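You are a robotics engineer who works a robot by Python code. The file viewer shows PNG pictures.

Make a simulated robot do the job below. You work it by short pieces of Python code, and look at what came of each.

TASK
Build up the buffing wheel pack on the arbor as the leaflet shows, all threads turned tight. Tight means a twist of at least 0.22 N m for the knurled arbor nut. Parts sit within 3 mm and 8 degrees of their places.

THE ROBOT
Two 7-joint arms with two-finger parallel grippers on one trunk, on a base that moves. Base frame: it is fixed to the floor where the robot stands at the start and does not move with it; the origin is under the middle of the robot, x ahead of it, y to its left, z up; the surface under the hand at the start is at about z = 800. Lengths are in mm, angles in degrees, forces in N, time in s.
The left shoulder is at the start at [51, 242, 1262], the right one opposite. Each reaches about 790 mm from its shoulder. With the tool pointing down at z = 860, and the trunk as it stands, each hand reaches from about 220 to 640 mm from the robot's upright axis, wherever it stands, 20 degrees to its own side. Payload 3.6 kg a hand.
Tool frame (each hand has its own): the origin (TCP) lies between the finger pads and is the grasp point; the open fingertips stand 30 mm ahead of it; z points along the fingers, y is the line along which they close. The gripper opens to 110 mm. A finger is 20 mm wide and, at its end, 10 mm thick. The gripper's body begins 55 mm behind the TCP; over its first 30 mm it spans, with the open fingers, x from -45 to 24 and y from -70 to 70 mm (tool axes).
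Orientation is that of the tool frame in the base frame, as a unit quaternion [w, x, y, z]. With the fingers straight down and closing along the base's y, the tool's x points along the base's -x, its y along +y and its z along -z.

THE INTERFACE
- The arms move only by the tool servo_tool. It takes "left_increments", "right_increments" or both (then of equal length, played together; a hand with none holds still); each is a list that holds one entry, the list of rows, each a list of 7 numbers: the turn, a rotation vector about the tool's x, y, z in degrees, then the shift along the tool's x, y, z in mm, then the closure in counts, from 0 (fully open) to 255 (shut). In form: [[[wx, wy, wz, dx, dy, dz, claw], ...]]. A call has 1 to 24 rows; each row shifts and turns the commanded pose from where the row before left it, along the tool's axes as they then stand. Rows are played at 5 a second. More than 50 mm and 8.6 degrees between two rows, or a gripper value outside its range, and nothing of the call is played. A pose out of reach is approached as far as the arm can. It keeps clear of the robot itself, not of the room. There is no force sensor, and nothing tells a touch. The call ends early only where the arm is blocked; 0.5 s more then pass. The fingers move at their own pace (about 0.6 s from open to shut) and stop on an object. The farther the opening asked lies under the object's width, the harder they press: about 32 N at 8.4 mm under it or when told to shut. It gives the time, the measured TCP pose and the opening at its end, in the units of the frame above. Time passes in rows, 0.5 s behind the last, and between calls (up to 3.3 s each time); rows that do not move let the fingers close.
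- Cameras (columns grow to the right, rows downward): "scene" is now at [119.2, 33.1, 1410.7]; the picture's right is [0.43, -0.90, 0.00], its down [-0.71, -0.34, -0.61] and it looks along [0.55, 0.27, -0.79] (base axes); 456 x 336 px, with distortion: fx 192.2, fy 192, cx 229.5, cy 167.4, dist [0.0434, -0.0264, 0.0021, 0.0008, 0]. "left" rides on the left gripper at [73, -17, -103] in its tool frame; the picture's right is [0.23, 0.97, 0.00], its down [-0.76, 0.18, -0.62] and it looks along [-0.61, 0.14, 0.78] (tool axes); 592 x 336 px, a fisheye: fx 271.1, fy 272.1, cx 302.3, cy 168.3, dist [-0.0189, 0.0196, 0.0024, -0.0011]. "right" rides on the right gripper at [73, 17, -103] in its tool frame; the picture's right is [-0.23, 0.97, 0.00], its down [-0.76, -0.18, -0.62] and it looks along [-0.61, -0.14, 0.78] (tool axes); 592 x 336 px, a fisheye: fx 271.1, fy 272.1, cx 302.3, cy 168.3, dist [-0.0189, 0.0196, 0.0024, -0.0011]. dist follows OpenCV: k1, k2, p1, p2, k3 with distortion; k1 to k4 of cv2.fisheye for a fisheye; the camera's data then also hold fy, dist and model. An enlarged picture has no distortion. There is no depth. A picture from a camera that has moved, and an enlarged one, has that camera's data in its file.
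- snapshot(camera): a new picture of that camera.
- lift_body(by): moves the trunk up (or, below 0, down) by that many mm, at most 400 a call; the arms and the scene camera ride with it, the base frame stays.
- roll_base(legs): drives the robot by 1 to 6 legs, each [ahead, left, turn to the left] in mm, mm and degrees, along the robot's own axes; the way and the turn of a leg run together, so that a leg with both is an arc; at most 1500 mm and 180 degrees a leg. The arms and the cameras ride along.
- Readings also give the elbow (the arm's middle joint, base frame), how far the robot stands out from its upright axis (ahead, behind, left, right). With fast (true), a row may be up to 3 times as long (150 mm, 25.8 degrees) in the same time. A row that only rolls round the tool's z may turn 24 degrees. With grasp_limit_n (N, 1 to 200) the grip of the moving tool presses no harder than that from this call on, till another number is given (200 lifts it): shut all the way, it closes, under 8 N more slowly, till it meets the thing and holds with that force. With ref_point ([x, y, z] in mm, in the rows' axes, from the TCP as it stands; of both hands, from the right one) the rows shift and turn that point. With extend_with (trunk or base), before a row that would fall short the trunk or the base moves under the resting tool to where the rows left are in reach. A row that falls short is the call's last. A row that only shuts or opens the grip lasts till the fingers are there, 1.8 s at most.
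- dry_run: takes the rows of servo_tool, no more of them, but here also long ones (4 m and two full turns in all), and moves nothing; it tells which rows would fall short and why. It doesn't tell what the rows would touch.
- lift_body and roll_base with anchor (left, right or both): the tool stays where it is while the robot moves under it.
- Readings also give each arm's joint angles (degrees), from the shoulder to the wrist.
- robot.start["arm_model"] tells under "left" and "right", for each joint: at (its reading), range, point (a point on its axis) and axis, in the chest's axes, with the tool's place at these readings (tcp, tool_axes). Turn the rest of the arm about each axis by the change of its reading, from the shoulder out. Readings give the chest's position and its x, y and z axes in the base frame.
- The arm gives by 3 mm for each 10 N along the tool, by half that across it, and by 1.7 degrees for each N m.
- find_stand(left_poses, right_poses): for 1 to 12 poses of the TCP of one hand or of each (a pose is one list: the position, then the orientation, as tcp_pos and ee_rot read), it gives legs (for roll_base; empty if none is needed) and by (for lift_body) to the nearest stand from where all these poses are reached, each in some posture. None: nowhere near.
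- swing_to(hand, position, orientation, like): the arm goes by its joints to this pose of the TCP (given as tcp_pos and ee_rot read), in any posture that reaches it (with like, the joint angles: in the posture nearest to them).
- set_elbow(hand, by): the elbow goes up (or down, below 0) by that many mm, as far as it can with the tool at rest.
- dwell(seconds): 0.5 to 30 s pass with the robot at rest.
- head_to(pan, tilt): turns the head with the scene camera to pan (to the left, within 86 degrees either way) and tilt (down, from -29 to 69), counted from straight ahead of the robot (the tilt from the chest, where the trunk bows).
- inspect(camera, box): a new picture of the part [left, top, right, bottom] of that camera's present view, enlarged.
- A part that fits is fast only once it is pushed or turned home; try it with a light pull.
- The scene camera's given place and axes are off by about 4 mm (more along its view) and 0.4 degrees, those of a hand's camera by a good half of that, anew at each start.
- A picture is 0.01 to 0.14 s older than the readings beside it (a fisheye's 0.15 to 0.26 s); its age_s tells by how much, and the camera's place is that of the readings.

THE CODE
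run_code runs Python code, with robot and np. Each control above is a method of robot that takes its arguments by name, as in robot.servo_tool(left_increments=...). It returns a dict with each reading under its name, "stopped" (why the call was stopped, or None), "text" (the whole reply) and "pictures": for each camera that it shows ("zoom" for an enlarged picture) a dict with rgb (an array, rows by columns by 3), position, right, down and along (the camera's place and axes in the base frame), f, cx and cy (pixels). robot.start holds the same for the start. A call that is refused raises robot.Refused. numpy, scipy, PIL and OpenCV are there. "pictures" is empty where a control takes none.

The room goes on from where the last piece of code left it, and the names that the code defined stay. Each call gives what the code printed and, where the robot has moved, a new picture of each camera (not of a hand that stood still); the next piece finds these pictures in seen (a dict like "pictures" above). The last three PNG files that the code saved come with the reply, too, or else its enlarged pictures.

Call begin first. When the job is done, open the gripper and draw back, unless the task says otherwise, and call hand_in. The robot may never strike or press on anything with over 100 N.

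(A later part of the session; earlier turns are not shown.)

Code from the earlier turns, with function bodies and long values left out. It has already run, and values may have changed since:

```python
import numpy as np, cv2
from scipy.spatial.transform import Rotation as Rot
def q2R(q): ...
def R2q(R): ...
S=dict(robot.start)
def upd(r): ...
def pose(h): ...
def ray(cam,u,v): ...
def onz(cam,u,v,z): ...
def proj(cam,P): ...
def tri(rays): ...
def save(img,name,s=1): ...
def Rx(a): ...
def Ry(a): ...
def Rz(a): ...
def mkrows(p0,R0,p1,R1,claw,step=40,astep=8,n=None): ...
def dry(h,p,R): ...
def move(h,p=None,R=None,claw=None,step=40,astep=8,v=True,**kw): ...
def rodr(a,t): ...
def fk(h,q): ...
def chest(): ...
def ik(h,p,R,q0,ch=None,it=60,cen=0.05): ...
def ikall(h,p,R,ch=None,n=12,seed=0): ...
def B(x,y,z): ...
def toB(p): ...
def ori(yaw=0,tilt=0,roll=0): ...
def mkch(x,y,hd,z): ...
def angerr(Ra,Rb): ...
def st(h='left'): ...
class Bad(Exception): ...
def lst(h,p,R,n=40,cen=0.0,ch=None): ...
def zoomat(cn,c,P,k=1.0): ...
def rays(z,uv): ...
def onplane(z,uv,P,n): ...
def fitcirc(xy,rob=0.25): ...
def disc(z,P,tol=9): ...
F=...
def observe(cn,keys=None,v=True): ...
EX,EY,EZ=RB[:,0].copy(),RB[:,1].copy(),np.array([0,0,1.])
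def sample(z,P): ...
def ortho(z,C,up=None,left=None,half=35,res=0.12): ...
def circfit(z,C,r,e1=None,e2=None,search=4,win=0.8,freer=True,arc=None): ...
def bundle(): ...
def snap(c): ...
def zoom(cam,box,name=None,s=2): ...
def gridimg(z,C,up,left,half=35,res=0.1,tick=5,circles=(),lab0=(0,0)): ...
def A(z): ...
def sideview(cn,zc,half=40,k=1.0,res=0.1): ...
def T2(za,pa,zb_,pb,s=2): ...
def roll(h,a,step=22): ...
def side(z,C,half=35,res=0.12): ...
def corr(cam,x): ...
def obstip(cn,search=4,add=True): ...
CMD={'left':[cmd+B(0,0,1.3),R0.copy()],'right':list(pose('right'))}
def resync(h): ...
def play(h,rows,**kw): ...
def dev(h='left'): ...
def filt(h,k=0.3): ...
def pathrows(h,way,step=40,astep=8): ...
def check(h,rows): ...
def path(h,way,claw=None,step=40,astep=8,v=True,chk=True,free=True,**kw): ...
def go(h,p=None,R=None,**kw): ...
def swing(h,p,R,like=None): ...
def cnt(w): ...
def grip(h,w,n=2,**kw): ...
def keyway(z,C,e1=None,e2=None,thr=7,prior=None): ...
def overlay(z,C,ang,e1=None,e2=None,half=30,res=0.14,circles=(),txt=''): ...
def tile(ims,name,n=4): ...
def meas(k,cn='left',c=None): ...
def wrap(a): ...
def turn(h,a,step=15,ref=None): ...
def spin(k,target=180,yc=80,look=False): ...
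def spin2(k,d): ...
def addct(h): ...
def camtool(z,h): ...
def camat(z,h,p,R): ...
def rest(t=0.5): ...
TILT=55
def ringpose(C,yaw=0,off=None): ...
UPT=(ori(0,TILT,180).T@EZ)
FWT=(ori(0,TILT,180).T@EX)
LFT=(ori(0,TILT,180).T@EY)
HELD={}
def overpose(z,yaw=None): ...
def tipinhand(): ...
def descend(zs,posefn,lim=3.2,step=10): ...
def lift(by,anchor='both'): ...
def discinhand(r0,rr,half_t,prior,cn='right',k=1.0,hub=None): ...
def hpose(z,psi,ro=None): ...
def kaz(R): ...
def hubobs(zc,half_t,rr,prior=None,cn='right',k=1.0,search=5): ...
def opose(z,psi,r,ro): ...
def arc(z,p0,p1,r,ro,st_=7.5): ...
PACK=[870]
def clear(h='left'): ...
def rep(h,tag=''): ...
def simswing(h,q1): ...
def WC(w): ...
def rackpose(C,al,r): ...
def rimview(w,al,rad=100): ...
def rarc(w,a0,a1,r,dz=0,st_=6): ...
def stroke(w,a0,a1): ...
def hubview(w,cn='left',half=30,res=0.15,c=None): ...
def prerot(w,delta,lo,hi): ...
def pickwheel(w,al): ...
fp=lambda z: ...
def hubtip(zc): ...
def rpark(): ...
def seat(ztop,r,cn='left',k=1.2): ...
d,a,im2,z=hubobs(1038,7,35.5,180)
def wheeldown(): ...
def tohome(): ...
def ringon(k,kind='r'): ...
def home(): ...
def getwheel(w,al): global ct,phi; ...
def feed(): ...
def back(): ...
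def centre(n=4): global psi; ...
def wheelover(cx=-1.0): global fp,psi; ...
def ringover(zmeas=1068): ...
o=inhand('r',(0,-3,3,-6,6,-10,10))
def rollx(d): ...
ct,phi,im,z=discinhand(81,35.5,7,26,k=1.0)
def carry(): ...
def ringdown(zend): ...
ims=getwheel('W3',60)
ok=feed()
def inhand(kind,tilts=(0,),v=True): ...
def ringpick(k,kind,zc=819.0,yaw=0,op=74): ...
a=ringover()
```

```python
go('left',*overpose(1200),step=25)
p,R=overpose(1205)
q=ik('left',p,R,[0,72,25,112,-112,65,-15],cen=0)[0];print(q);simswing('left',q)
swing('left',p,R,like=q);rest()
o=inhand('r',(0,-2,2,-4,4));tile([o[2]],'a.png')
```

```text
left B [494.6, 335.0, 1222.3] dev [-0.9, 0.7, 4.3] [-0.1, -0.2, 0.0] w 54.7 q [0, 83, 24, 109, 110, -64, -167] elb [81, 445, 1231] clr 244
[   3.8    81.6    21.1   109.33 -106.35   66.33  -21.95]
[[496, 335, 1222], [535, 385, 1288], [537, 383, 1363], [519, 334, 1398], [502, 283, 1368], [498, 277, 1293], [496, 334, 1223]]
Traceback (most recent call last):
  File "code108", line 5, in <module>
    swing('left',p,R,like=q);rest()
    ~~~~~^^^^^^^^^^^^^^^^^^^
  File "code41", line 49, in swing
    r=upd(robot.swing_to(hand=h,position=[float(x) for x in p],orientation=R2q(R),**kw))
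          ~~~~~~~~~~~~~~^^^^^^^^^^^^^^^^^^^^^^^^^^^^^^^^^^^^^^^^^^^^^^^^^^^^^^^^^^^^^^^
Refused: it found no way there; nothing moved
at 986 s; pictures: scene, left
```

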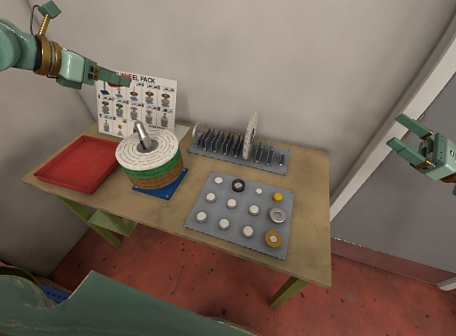

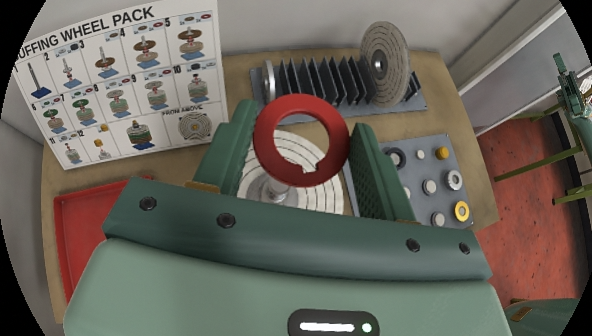

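```python
def fkw(q):
    cp,cR=chest();p,R,P,_=fk('left',q);return cp+cR@p,cR@R
q0=np.array(S['left_joint angles']);q1=q0.copy();q1[5]=-14;q1[4]=q0[4]-12;q1[6]=q0[6]+14
p1,R1=fkw(q1);print(toB(p1),toB(R1[:,2]))
go('left',p1,R1,step=30)
```

```text
[ 528.69  330.78 1355.95] [ 0.94 -0.31  0.14]
 left B [527.4, 330.3, 1357.8] dev [-1.3, -0.4, 1.8] [0.1, -0.2, 0.1] w 54.6 q [12, 78, 17, 109, 94, -21, -149] elb [92, 438, 1205] clr 246
at 988 s; pictures: scene, left
```

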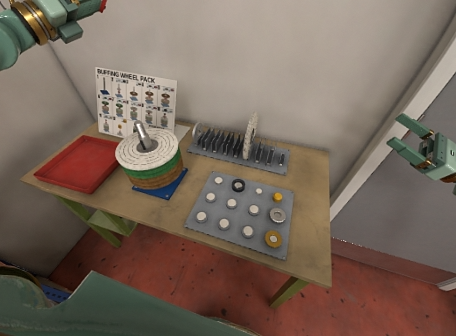

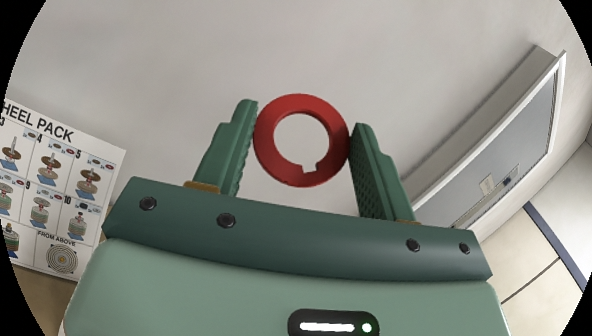

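```python
p,R=CMD['left']
q=ik('left',p,R,[12,78,17,109,-97,21,20],cen=0)[0];print(q);simswing('left',q)
swing('left',p,R,like=q)
assert S['left_joint angles'][5]>0
go('left',*overpose(1200),step=30)
go('left',*overpose(1125));rest();filt('left')
o=inhand('r',(0,-2,2,-4,4));tile([o[2]],'a.png')
```

```text
[ 11.71  77.34  16.75 109.43 -96.36  21.22  20.14]
[[528, 331, 1358], [529, 354, 1382], [521, 355, 1405], [512, 340, 1415], [510, 321, 1406], [516, 315, 1383], [528, 331, 1357]]
Traceback (most recent call last):
  File "code110", line 4, in <module>
    swing('left',p,R,like=q)
    ~~~~~^^^^^^^^^^^^^^^^^^^
  File "code41", line 49, in swing
    r=upd(robot.swing_to(hand=h,position=[float(x) for x in p],orientation=R2q(R),**kw))
          ~~~~~~~~~~~~~~^^^^^^^^^^^^^^^^^^^^^^^^^^^^^^^^^^^^^^^^^^^^^^^^^^^^^^^^^^^^^^^
Refused: it found no way there; nothing moved
at 988 s; pictures: scene
```

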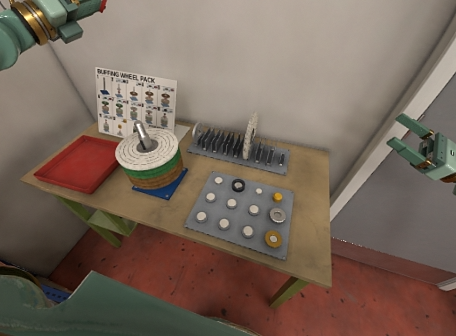

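```python
def jmove(dq,n):
    q0=np.array(S['left_joint angles']);p0,R0=fkw(q0);pc,Rc=CMD['left'];way=[]
    for i in range(1,n+1):
        p,R=fkw(q0+np.array(dq)*i/n);way.append((pc+p-p0,R@R0.T@Rc))
    path('left',way,step=45,astep=8.4,free=False)
for i in range(3):
    jmove([0,0,0,0,-60,0,60],4)
```

```text
left B [534.2, 385.2, 1381.2] dev [1.4, 0.2, 0.9] [-0.2, -0.2, 0.2] w 54.6 q [24, 65, 16, 109, 54, -31, -115] elb [125, 420, 1151] clr 242
 left B [497.9, 440.8, 1436.4] dev [-0.7, 0.7, -0.1] [0.0, -0.2, -0.2] w 54.6 q [36, 43, 24, 110, 29, -33, -110] elb [193, 355, 1087] clr 188
 left B [428.8, 488.0, 1470.0] dev [-2.3, -0.4, -0.9] [-0.0, -0.0, -0.1] w 54.6 q [48, 24, 34, 110, 4, -22, -109] elb [264, 275, 1079] clr 125
at 993 s; pictures: scene, left
```

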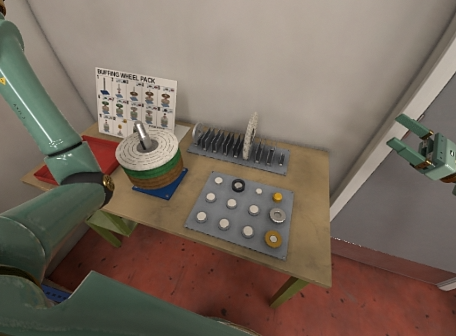

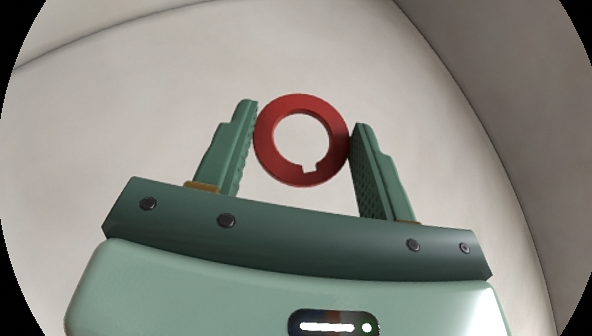

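```python
go('left',B(500,430,1430),Rot.from_rotvec(0.4*angerr(R1,CMD['left'][1]),degrees=True).as_matrix()@CMD['left'][1],free=False)
go('left',p1,R1,free=False)
go('left',B(540,220,1260),ori(-10,70,180))
go('left',B(540,60,1150),ori(-20,55,180))
rest();o=inhand('r',(0,-2,2,-4,4));tile([o[2]],'a.png')
```

```text
left B [499.0, 431.6, 1430.8] dev [-1.0, 1.6, 0.8] [-0.1, -0.2, -0.1] w 54.6 q [32, 46, 23, 109, 26, -23, -107] elb [178, 361, 1087] clr 202
 left B [528.6, 332.2, 1356.3] dev [-0.1, 1.4, 0.3] [-0.1, 0.0, -0.4] w 54.6 q [-26, 86, 46, 109, 107, -9, -162] elb [76, 443, 1256] clr 244
 left B [539.4, 220.8, 1261.6] dev [-0.6, 0.8, 1.6] [0.2, -0.2, 0.1] w 54.6 q [-34, 104, 48, 124, 57, -45, -105] elb [133, 430, 1321] clr 238
 left B [540.0, 58.9, 1149.7] dev [-0.0, -1.1, -0.3] [-0.1, -0.2, -0.2] w 54.6 q [-54, 132, 52, 123, 51, -49, -81] elb [264, 349, 1364] clr 234
inhand rel [-1.1  -0.09] r 27.73 0.8 tilt 0 key 200.9 0.97
at 999 s; pictures: scene, left, a.png
```

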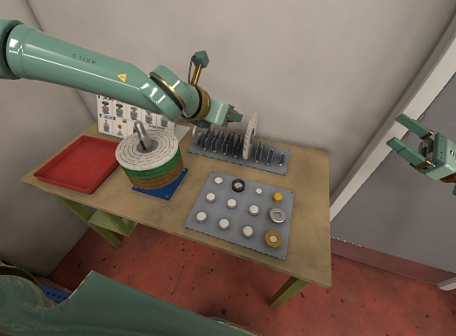

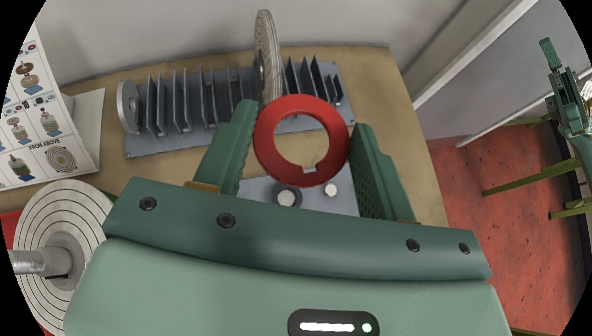

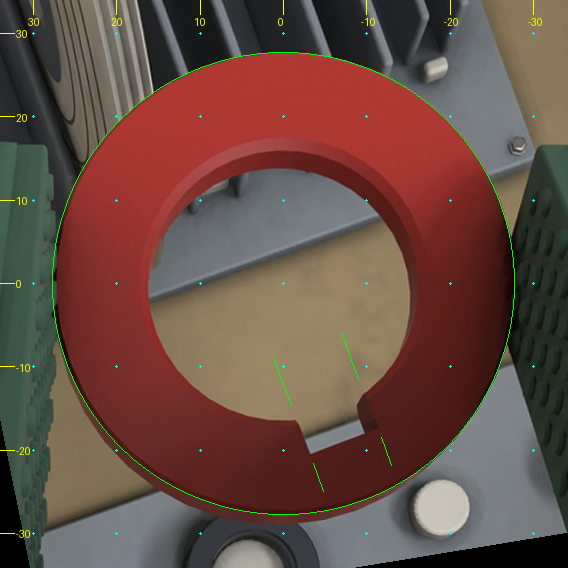

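```python
HELD.update(c=o[0]-UPT*3)
PG=F['r4'].copy();dd=np.zeros(3)
def pegpose(z,yaw=-20.9):
    R=ori(yaw,TILT,180);return np.array([PG[0],PG[1],z])+dd-R@HELD['c'],R
check('left',pathrows('left',[pegpose(900),pegpose(819),pegpose(900),pegpose(900,0),pegpose(819,0)]))
go('left',*pegpose(900));go('left',*pegpose(832),step=15);rest()
def peginhand():
    p,R=CMD['left'];c=camtool(snap('left'),'left');T0=R.T@(PG+dd-p)
    z=camtool(zoomat('left',c,T0,1.25),'left');d=circfit(z,T0,14.1,R.T@EX,R.T@EY,search=3,win=0.5)
    e=toB(R@(d[0]-HELD['c']));print('peg rel ring',e,'r',round(d[1],2),round(d[2],2));return e,d,z
e,d,z=peginhand();tile([z['rgb'],overlay(z,d[0],None,FWT,LFT,circles=[d[1]])],'a.png')
```

```text
left hand would fall short: row 6, 7, 8, 9, 10, 18, 19 (row 6: joint 1, 2 at its end (1 is at the shoulder); short by 10.0 mm and 0.0 degrees; another posture of the arm reaches the last pose; with extend_with the robot looks for a place from which the rows are in reach)
Traceback (most recent call last):
  File "code113", line 6, in <module>
    check('left',pathrows('left',[pegpose(900),pegpose(819),pegpose(900),pegpose(900,0),pegpose(819,0)]))
    ~~~~~^^^^^^^^^^^^^^^^^^^^^^^^^^^^^^^^^^^^^^^^^^^^^^^^^^^^^^^^^^^^^^^^^^^^^^^^^^^^^^^^^^^^^^^^^^^^^^^^
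  File "code41", line 34, in check
    if 'every row is in reach' not in t: print(t); raise Bad('dry')
                                                   ^^^^^^^^^^^^^^^^
Bad: dry
at 999 s; pictures: scene
```

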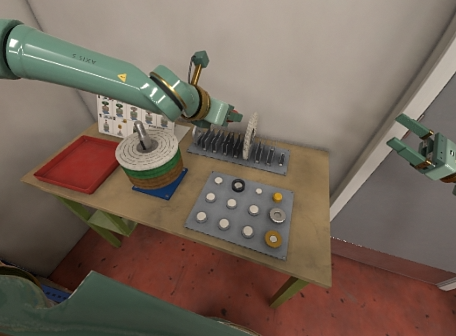

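```python
go('left',B(540,150,1220),ori(-5,55,180))
go('left',B(490,330,1230),ori(0,50,180))
for i in range(3):
    e=toB(S['left_elbow'])[2]
    if e<1120: break
    upd(robot.set_elbow(hand='left',by=float(max(-200,1080-e))));rep('left','elbow')
```

```text
left B [537.9, 150.5, 1219.8] dev [-2.1, 0.5, -0.2] [-0.2, 0.1, -0.2] w 54.6 q [-37, 124, 46, 124, 70, -57, -87] elb [199, 378, 1392] clr 262
 left B [492.1, 328.5, 1230.8] dev [2.1, -1.5, 0.8] [-0.1, 0.1, -0.2] w 54.6 q [-15, 92, 37, 118, 93, -71, -127] elb [88, 444, 1280] clr 260
elbow left B [491.1, 329.2, 1228.6] dev [0.5, -0.4, -1.6] [0.1, 0.3, -0.1] w 54.6 q [-18, 92, 41, 118, 94, -72, -126] elb [91, 443, 1275] clr 259
elbow left B [491.4, 329.6, 1229.1] dev [0.8, 0.0, -1.1] [0.2, 0.0, -0.1] w 54.6 q [-18, 92, 42, 118, 94, -72, -126] elb [92, 445, 1274] clr 260
elbow left B [491.6, 329.6, 1228.9] dev [1.0, -0.0, -1.3] [0.2, 0.0, -0.1] w 54.6 q [-18, 92, 42, 118, 94, -72, -126] elb [92, 445, 1274] clr 260
at 1004 s; pictures: scene, left
```

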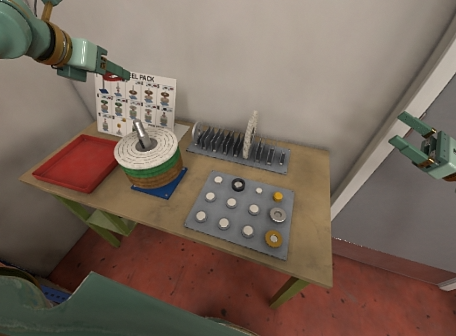

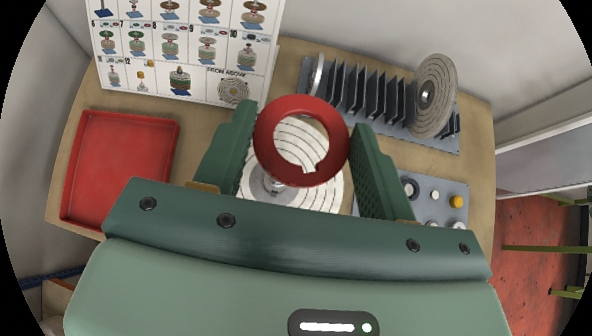

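```python
go('left',B(430,380,1240),ori(0,42,180))
for i in range(3):
    e=toB(S['left_elbow'])[2]
    if e<1140: break
    upd(robot.set_elbow(hand='left',by=float(max(-200,1100-e))));rep('left','elbow')
```

```text
left B [430.0, 379.2, 1240.2] dev [0.0, -0.8, 0.2] [-0.3, -0.1, -0.2] w 54.6 q [-13, 80, 49, 116, 111, -99, -131] elb [68, 445, 1224] clr 308
elbow left B [430.4, 379.5, 1240.7] dev [0.4, -0.2, 0.6] [-0.0, 0.0, 0.0] w 54.6 q [38, 51, 26, 116, 126, -157, -106] elb [180, 383, 1119] clr 217
at 1007 s; pictures: scene, left
```

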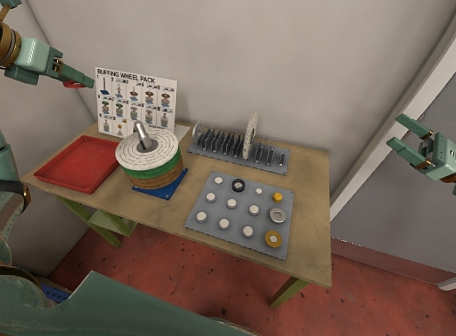

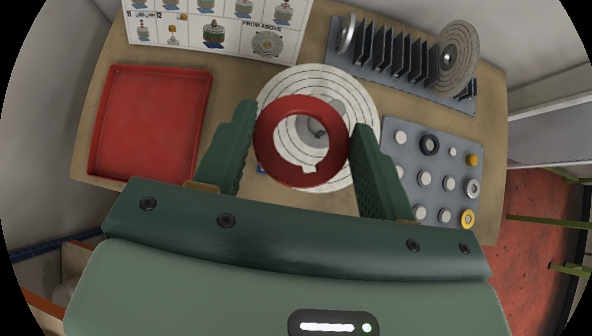

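```python
go('left',B(540,260,1220),ori(0,55,180))
go('left',B(570,100,1200),ori(0,55,180))
assert S['left_joint angles'][1]<85
PG=F['r5'].copy();dd=np.zeros(3)
def peginhand():
    p,R=CMD['left'];c=camtool(snap('left'),'left');T0=R.T@(PG+dd-p)
    z=camtool(zoomat('left',c,T0,1.25),'left');d=circfit(z,T0,14.1,R.T@EX,R.T@EY,search=3,win=0.5)
    e=toB(R@(d[0]-HELD['c']));print('peg rel ring',e,'r',round(d[1],2),round(d[2],2));return e,d,z
go('left',*pegpose(1000));go('left',*pegpose(880));go('left',*pegpose(830),step=15);rest()
e,d,z=peginhand();tile([z['rgb'],overlay(z,d[0],None,FWT,LFT,circles=[d[1]])],'a.png')
```

```text
left B [538.5, 261.3, 1219.0] dev [-1.5, 1.3, -1.0] [0.1, -0.1, 0.0] w 54.6 q [44, 30, 6, 119, 77, -128, -125] elb [248, 292, 1069] clr 132
 left B [568.7, 100.9, 1199.8] dev [-1.3, 0.9, -0.2] [0.1, -0.1, 0.0] w 54.6 q [50, 15, -17, 118, 58, -130, -110] elb [291, 204, 1067] clr 119
 left B [467.0, 25.5, 1016.8] dev [-1.9, 0.9, -1.2] [0.0, 0.1, 0.2] w 54.6 q [17, 27, -30, 131, 37, -87, -130] elb [141, 261, 988] clr 185
 left B [468.8, 24.4, 898.1] dev [-0.1, -0.2, 0.1] [0.0, 0.1, 0.2] w 54.6 q [9, 27, -35, 115, 18, -58, -137] elb [99, 260, 981] clr 166
 left B [469.6, 25.0, 848.2] dev [0.7, 0.4, 0.2] [-0.1, 0.1, 0.1] w 54.6 q [8, 26, -36, 106, 11, -48, -138] elb [94, 254, 976] clr 163
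peg rel ring [-0.48  0.28 -8.11] r 14.13 0.37
at 1015 s; pictures: scene, left, a.png
```

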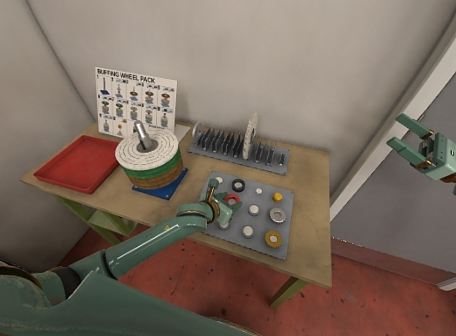

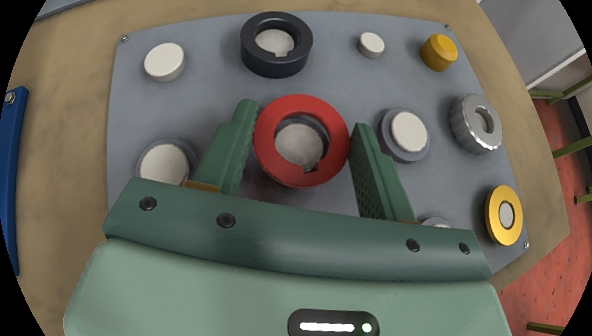

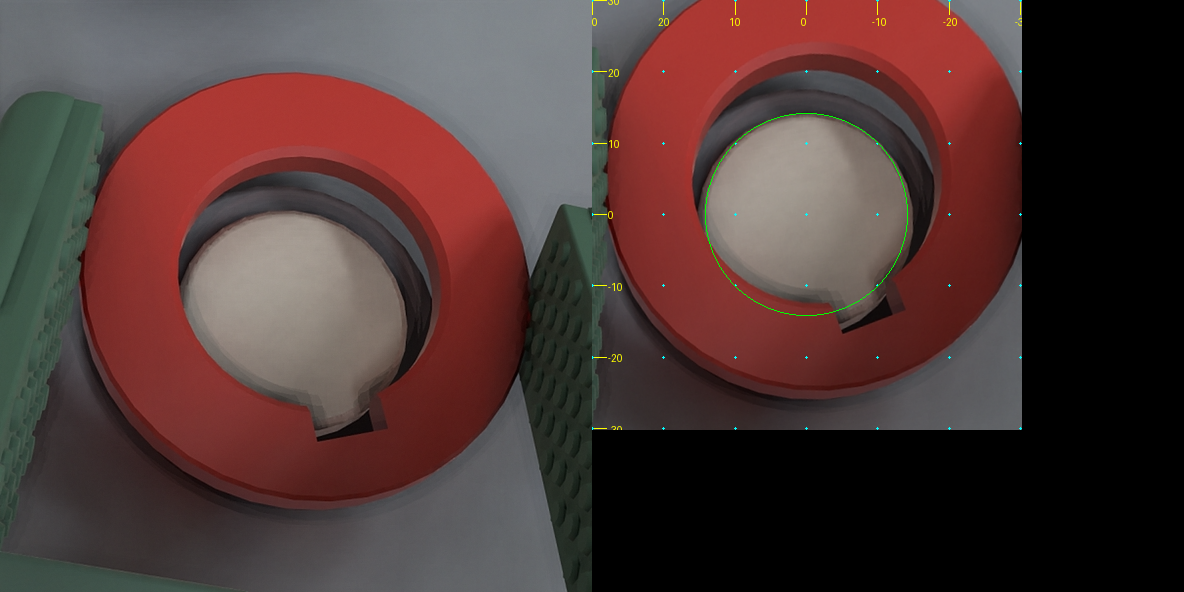

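```python
dd=B(-0.4,0.2,0)
ok=descend([826,823,820.5],pegpose,step=3)
grip('left',74,3,grasp_limit_n=200)
path('left',[pegpose(823),pegpose(823,-10),pegpose(823,0),pegpose(900,0)])
upd(robot.set_elbow(hand='left',by=80.));rep('left')
ims=ringpick('r5','r')
tile(ims,'a.png')
```

```text
826 [2.0, 0.7, 1.4] [0.1, 0.2, 0.2] [8, 26, -36, 105, 11, -47, -138]
823 [1.4, 1.0, 1.1] [-0.0, 0.1, 0.3] [7, 26, -37, 105, 10, -46, -138]
820.5 [0.9, -0.1, -1.0] [0.0, 0.1, 0.2] [7, 26, -37, 104, 10, -46, -138]
 left B [465.8, 19.5, 918.1] dev [-1.7, 0.7, 0.1] [-0.2, 0.4, -0.3] w 73.6 q [1, 4, -26, 117, -1, -73, -131] elb [58, 145, 948] clr 223
 left B [467.0, 20.1, 918.4] dev [0.1, 1.1, 0.4] [-0.2, -0.0, 0.1] w 73.6 q [34, 35, -69, 117, 14, -92, -77] elb [202, 286, 1032] clr 160
 left B [467.5, 18.8, 928.5] dev [0.8, 0.3, 1.5] [-0.1, 0.1, -0.1] w 73.6 q [34, 34, -68, 118, 16, -94, -78] elb [200, 287, 1030] clr 161
 left B [467.8, 16.8, 836.6] dev [1.1, -1.7, -0.4] [-0.2, 0.2, 0.0] w 73.6 q [32, 31, -74, 103, 1, -79, -73] elb [191, 273, 1014] clr 167
inhand rel [-0.36  1.73] r 27.49 0.72 tilt 0 key 179.5 0.95
width 54.5 (array([ 0.22, -1.13,  0.51]), array([ 0.22, -0.17,  0.07]))
 left B [465.8, 20.9, 926.9] dev [-0.6, 1.0, -0.1] [0.2, -0.1, 0.1] w 54.5 q [34, 35, -68, 119, 15, -94, -78] elb [201, 287, 1028] clr 161
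inhand rel [-0.02 -0.17] r 27.8 0.8 tilt 0 key 180.5 0.75
at 1028 s; pictures: scene, left, a.png
```

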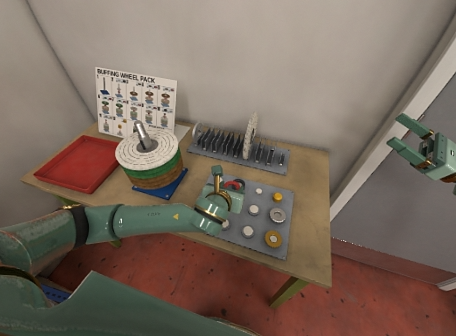

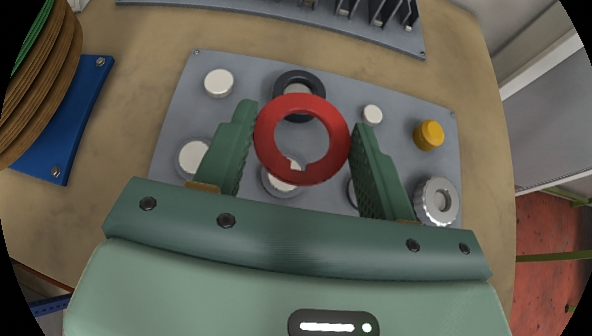

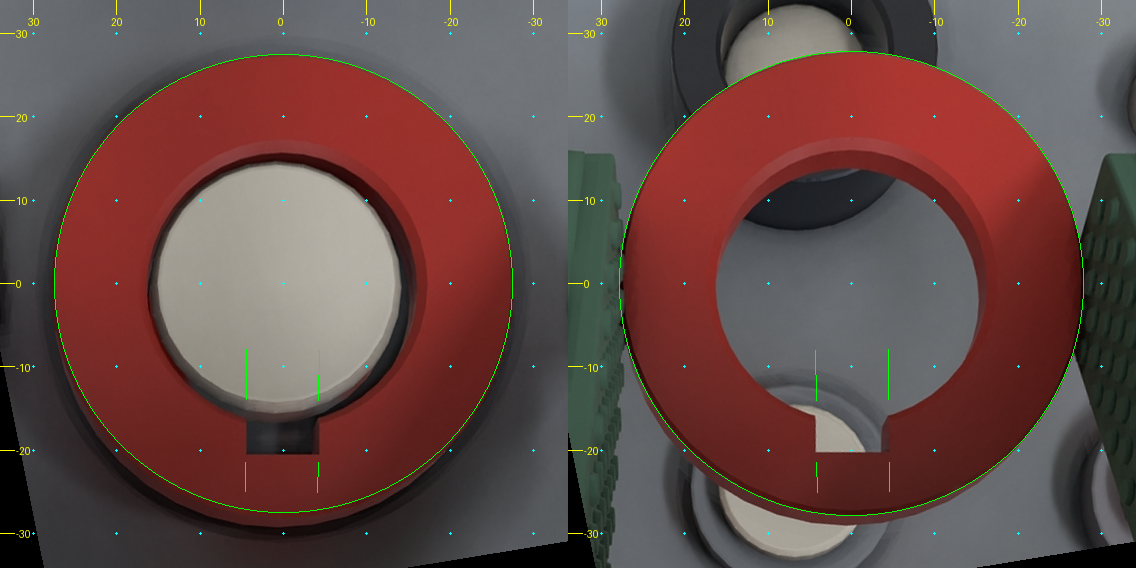

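```python
upd(robot.set_elbow(hand='left',by=40.))
a=ringover()
print(HELD['yaw'])
check('left',pathrows('left',[overpose(995)]))
ok=descend([1050,1038,1031,1027,1024,1021,1018,1014],overpose,lim=3.4,step=6);rest()
o=inhand('r',(0,-3,3,-6,6,-10,10));ims=[HELD['im'],a,o[2]]
if ok and abs(o[4])<=3:
    ringdown(PACK[0]+10);PACK[0]+=6;ims+=[seat(PACK[0],27.7)]
tile(ims,'a.png');print(PACK)
```

```text
inhand rel [ 0.   -0.16] r 27.8 0.79 tilt 0 key 180.1 0.96
 left B [493.3, 327.2, 1085.9] dev [-1.2, -0.9, -0.1] [0.0, 0.3, 0.1] w 54.5 q [50, 91, -58, 121, 50, -42, -112] elb [81, 445, 1258] clr 144
tip rel ring [ 1.3   0.62 11.11] r 9.42 0.98
tip rel ring [-0.95  0.05 11.04] r 9.41 0.8
tip rel ring [-0.28  0.13 11.04] r 9.35 0.86
-0.125
1050 [-2.3, -1.0, 1.4] [0.0, 0.3, 0.1] [48, 90, -59, 120, 45, -40, -109]
1038 [-1.5, -1.2, 1.3] [0.1, 0.3, -0.0] [47, 90, -60, 119, 41, -39, -107]
1031 [-1.2, -1.6, 1.6] [0.0, 0.3, 0.1] [46, 89, -61, 119, 40, -38, -106]
1027 [-0.8, -1.8, 0.8] [0.1, 0.2, 0.2] [46, 89, -61, 118, 38, -38, -105]
1024 [-0.8, 0.3, -0.0] [0.1, 0.2, 0.0] [45, 89, -61, 118, 37, -38, -105]
1021 [-0.6, -0.8, -0.8] [-0.0, 0.2, 0.1] [45, 88, -61, 118, 36, -38, -104]
1018 [-1.0, -0.3, 0.7] [-0.0, 0.2, 0.1] [45, 88, -62, 118, 35, -37, -103]
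1014 [0.2, -0.8, -0.2] [0.1, 0.2, 0.2] [44, 88, -62, 117, 34, -37, -103]
inhand rel [-0.   -0.16] r 27.83 0.66 tilt 0 key 180.1 0.91
1001 [-0.7, -0.9, 1.1] [0.1, 0.2, 0.2] [43, 87, -62, 116, 31, -36, -101]
995 [-2.2, -0.6, 1.1] [0.1, 0.2, 0.2] [42, 86, -63, 116, 29, -36, -100]
 left B [447.7, 329.5, 1073.9] dev [-2.1, 0.8, 0.9] [0.1, 0.3, 0.2] w 75.3 q [43, 100, -60, 128, 35, -36, -98] elb [52, 445, 1294] clr 176
seat: off [-1.42  0.42  0.  ] r 27.65 0.71 implied dz -2.8
[991]
at 1049 s; pictures: scene, left, a.png
```

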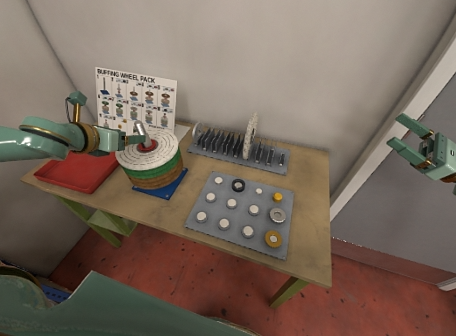

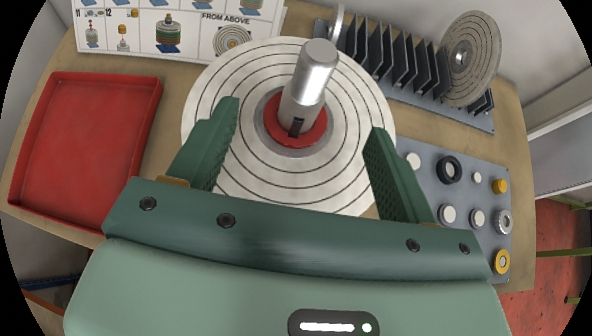

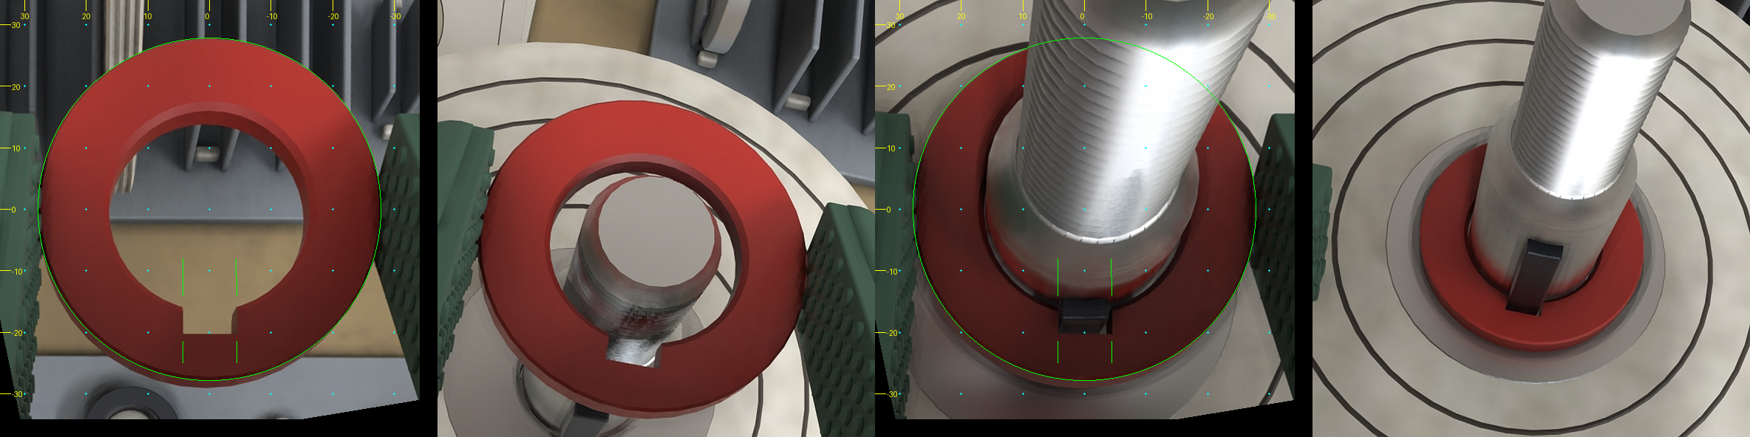

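```python
home()
ims=getwheel('W5',74)
if not (5<phi<35 and abs(ct[0])<7): tile(ims,'a.png');raise Bad('held')
im=wheelover()
ok=descend([1055,1040,1034,1030,1027,1024,1021,1018,1015],fp,lim=2.4,step=6)
z2=zoomat('right',snap('right'),A(1020));tile(ims[:1]+[im,z2['rgb']],'a.png')
```

```text
left B [489.6, 299.6, 1220.5] dev [-0.4, -0.4, 0.5] [0.1, 0.0, -0.1] w 49.6 q [46, 88, -26, 125, 82, -70, -118] elb [93, 445, 1260] clr 248
elbow left B [489.9, 299.7, 1219.9] dev [-0.0, -0.2, -0.2] [-0.0, -0.0, -0.1] w 49.6 q [34, 44, 14, 125, 88, -122, -123] elb [189, 355, 1081] clr 187
[[489, 300, 1220], [514, 250, 1225], [533, 204, 1228], [545, 164, 1226], [554, 131, 1220], [562, 109, 1210], [568, 99, 1198]]
swing left B [569.6, 100.1, 1199.2] dev [-0.4, 0.1, -0.8] [-0.1, -0.2, 0.0] w 49.6 q [82, 46, -62, 115, 77, -105, -87] elb [295, 339, 1223] clr 188
 left B [626.8, 25.3, 951.1] dev [0.4, -1.3, 1.5] [-0.0, -0.0, -0.3] w 31.5 q [53, 28, -78, 87, -6, -66, -70] elb [275, 252, 1075] clr 100
 left B [691.9, 27.4, 928.7] dev [-0.8, 1.2, -1.9] [-0.0, -0.0, -0.3] w 31.5 q [58, 19, -80, 63, -12, -51, -68] elb [304, 206, 1083] clr 92
width 13.9
 left B [692.2, 26.8, 945.2] dev [-0.3, 0.2, 0.2] [0.0, 0.4, 0.2] w 13.9 q [60, 20, -81, 67, -8, -54, -69] elb [310, 212, 1092] clr 93
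 left B [684.1, 27.2, 1006.4] dev [1.6, 0.6, 1.4] [-0.0, 0.2, 0.2] w 13.9 q [63, 25, -78, 80, 4, -62, -76] elb [309, 239, 1110] clr 103
 left B [630.1, 25.9, 1145.4] dev [-2.4, -0.7, 0.4] [0.1, 0.1, 0.1] w 13.9 q [70, 33, -70, 106, 27, -85, -83] elb [317, 280, 1154] clr 137
centre in tool [-3.61  7.   76.43] r 35.91 0.89 phi 20.9 0.76
 left B [569.8, 57.6, 1198.6] dev [-0.2, -2.4, -1.4] [-0.0, -0.1, 0.1] w 13.9 q [76, 39, -61, 119, 62, -107, -82] elb [304, 314, 1194] clr 164
 left B [569.3, 57.6, 1198.7] dev [-0.7, -2.4, -1.3] [-0.0, 0.1, 0.0] w 13.9 q [57, 25, -36, 119, 56, -120, -97] elb [302, 247, 1101] clr 112
 left B [569.4, 60.1, 1200.6] dev [-0.4, 0.9, 1.0] [0.1, 0.2, 0.4] w 13.9 q [45, -1, -14, 118, 37, -124, -35] elb [280, 122, 1046] clr 162
 left B [440.8, 372.7, 1150.7] dev [-1.1, 3.0, 0.7] [0.1, -0.1, 0.1] w 13.9 q [11, 26, 50, 104, 123, -92, -113] elb [105, 293, 995] clr 182
 left B [436.2, 356.9, 1105.0] dev [0.0, -1.2, 0.0] [-0.1, 0.1, -0.0] w 13.9 q [8, 14, 52, 111, 111, -87, -118] elb [93, 231, 971] clr 160
face centre rel axis [-4.06  1.88  0.  ] r 35.52 0.54 key az 180.9 0.88
face centre rel axis [-2.33  0.87  0.  ] r 35.79 0.79 key az 179.8 0.91
tip [-0.1  -0.33  0.  ] 9.45 0.91 hub-tip [-2.23  1.2   1.44]
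face centre rel axis [-0.37  0.4   0.  ] r 35.76 0.79 key az 179.8 0.91
tip [-0.12 -0.26  0.  ] 9.45 0.88 hub-tip [-0.25  0.66  1.8 ]
psi -20.7
 left B [439.7, 356.5, 1075.4] dev [-0.6, 0.8, 2.4] [0.0, 0.3, -0.1] w 13.9 q [8, 12, 52, 108, 111, -88, -124] elb [94, 218, 963] clr 141
1055 [-0.7, 2.7, 1.3] [-0.2, 0.2, -0.1] [9, 10, 53, 105, 112, -89, -127]
1040 [1.2, 0.9, 1.8] [-0.1, 0.1, -0.0] [9, 9, 53, 103, 112, -89, -130]
1034 [-0.2, 0.2, 0.3] [0.0, 0.1, -0.1] [9, 8, 53, 103, 112, -89, -131]
1030 [0.3, 2.4, 0.9] [-0.1, 0.1, -0.2] [9, 8, 53, 102, 112, -89, -132]
1027 [-0.4, 2.4, 1.0] [0.0, 0.3, -0.1] [9, 8, 54, 102, 112, -89, -133]
1024 [-0.3, 1.8, 2.1] [-0.1, 0.2, -0.1] [9, 8, 54, 101, 112, -89, -133]
1021 [-0.8, 0.5, 1.9] [-0.1, 0.2, -0.1] [9, 8, 54, 101, 113, -89, -134]
1018 [0.5, 1.4, 1.6] [-0.2, 0.2, -0.0] [8, 8, 54, 100, 113, -89, -134]
1015 [-0.8, 1.5, 0.9] [-0.1, 0.1, -0.0] [8, 7, 54, 100, 113, -89, -135]
at 1086 s; pictures: scene, right, left, a.png
```

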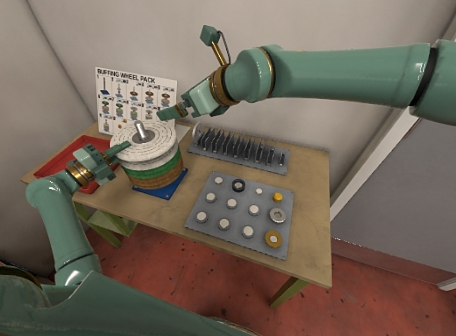

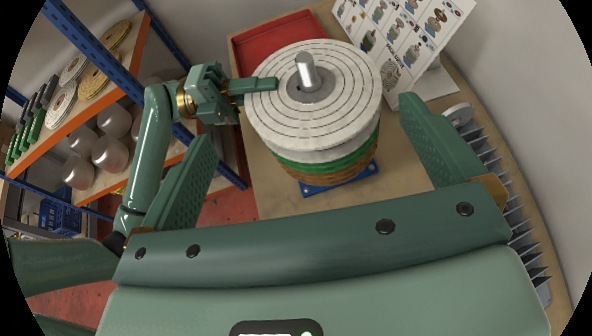

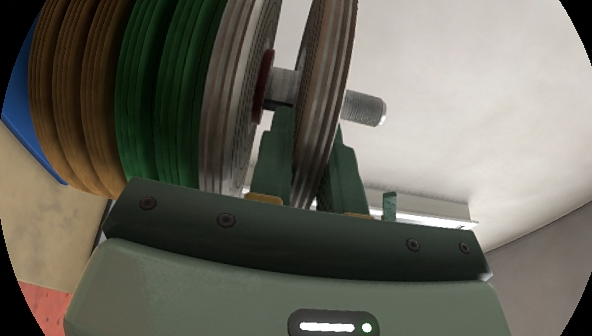

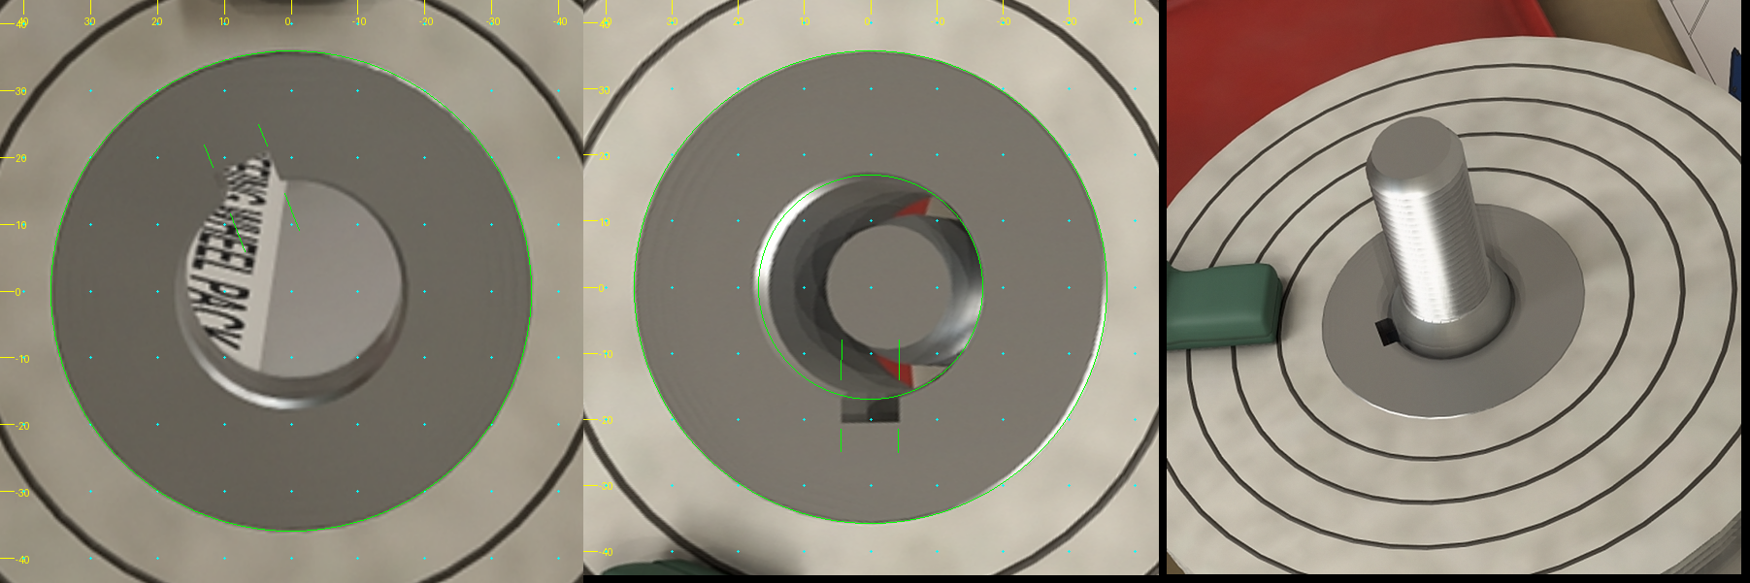

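```python
import inspect as _i
a=wheeldown();tile([a],'a.png');print(PACK);rep('left')
```

```text
left B [378.1, 378.6, 1011.7] dev [-2.3, 0.2, 1.7] [0.1, 0.2, 0.3] w 20.5 q [1, 8, 60, 102, 122, -94, -135] elb [51, 207, 958] clr 184
[1005]
 left B [375.9, 379.9, 1008.7] dev [-1.9, 0.5, 1.8] [0.1, 0.1, 0.1] w 20.5 q [1, 8, 60, 101, 123, -94, -136] elb [48, 204, 959] clr 185
at 1090 s; pictures: scene, left, a.png
```

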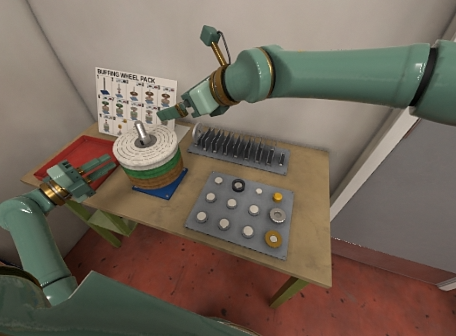

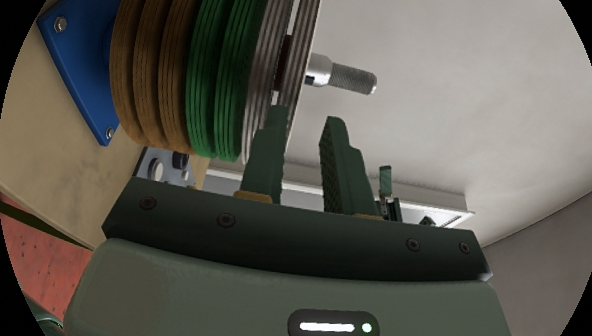

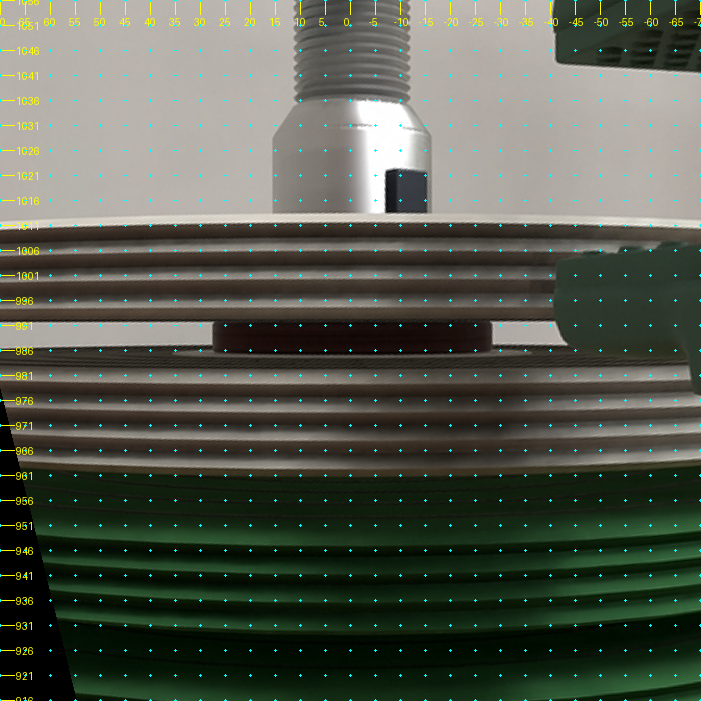

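```python
back()
r=robot.inspect(camera='scene',box=[90,60,186,140])
```

```text
left B [499.8, 260.7, 1219.1] dev [-0.2, 0.7, -0.9] [0.0, -0.0, 0.2] w 49.8 q [21, 37, 23, 125, 85, -84, -72] elb [151, 327, 1034] clr 178
[[500, 260, 1219], [523, 199, 1225], [538, 148, 1226], [546, 109, 1222], [553, 88, 1214], [560, 84, 1205], [568, 99, 1198]]
swing left B [569.7, 100.5, 1200.9] dev [-0.3, 0.5, 0.9] [-0.1, 0.2, 0.0] w 49.8 q [82, 45, -62, 115, 77, -105, -87] elb [291, 337, 1221] clr 190
at 1100 s; pictures: scene, right, left, 2198_zoom.png
```

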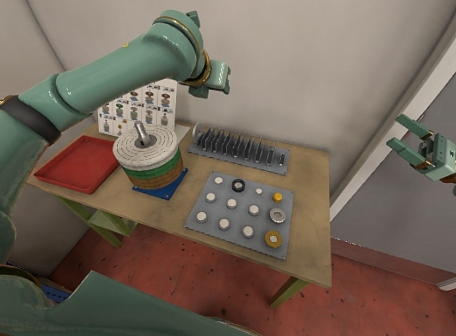

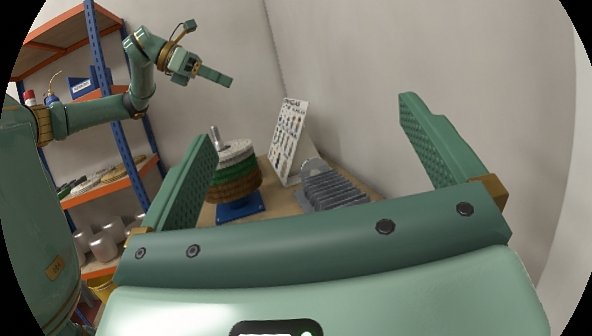

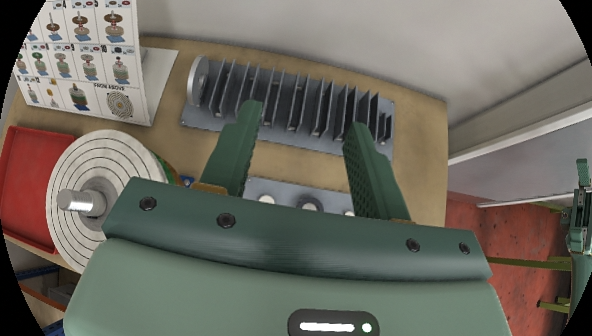

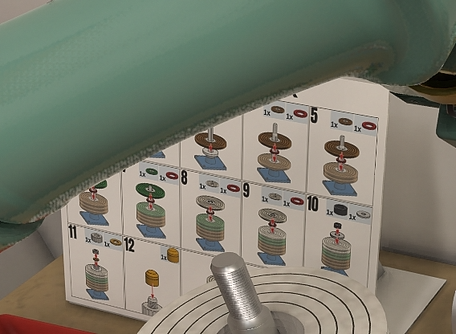

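```python
z1=zoom('left',[10,30,90,110]);z2=zoom('left',[70,30,150,110]);z3=zoom('left',[150,40,260,120])
from PIL import Image
def up(a,s): return np.array(Image.fromarray(a).resize((int(a.shape[1]*s),int(a.shape[0]*s)),Image.LANCZOS))
print(z1['rgb'].shape)
tile([up(z1['rgb'],2),up(z2['rgb'],2)],'a.png');tile([up(z3['rgb'],2)],'b.png')
print(F.keys())
```

```text
(592, 592, 3)
dict_keys(['r1', 'r2', 'r3', 'r4', 'r5', 'r6', 'ws', 'em', 'tip', 'k1', 'k2', 'nut', 'cap'])
at 1100 s; pictures: a.png, b.png
```

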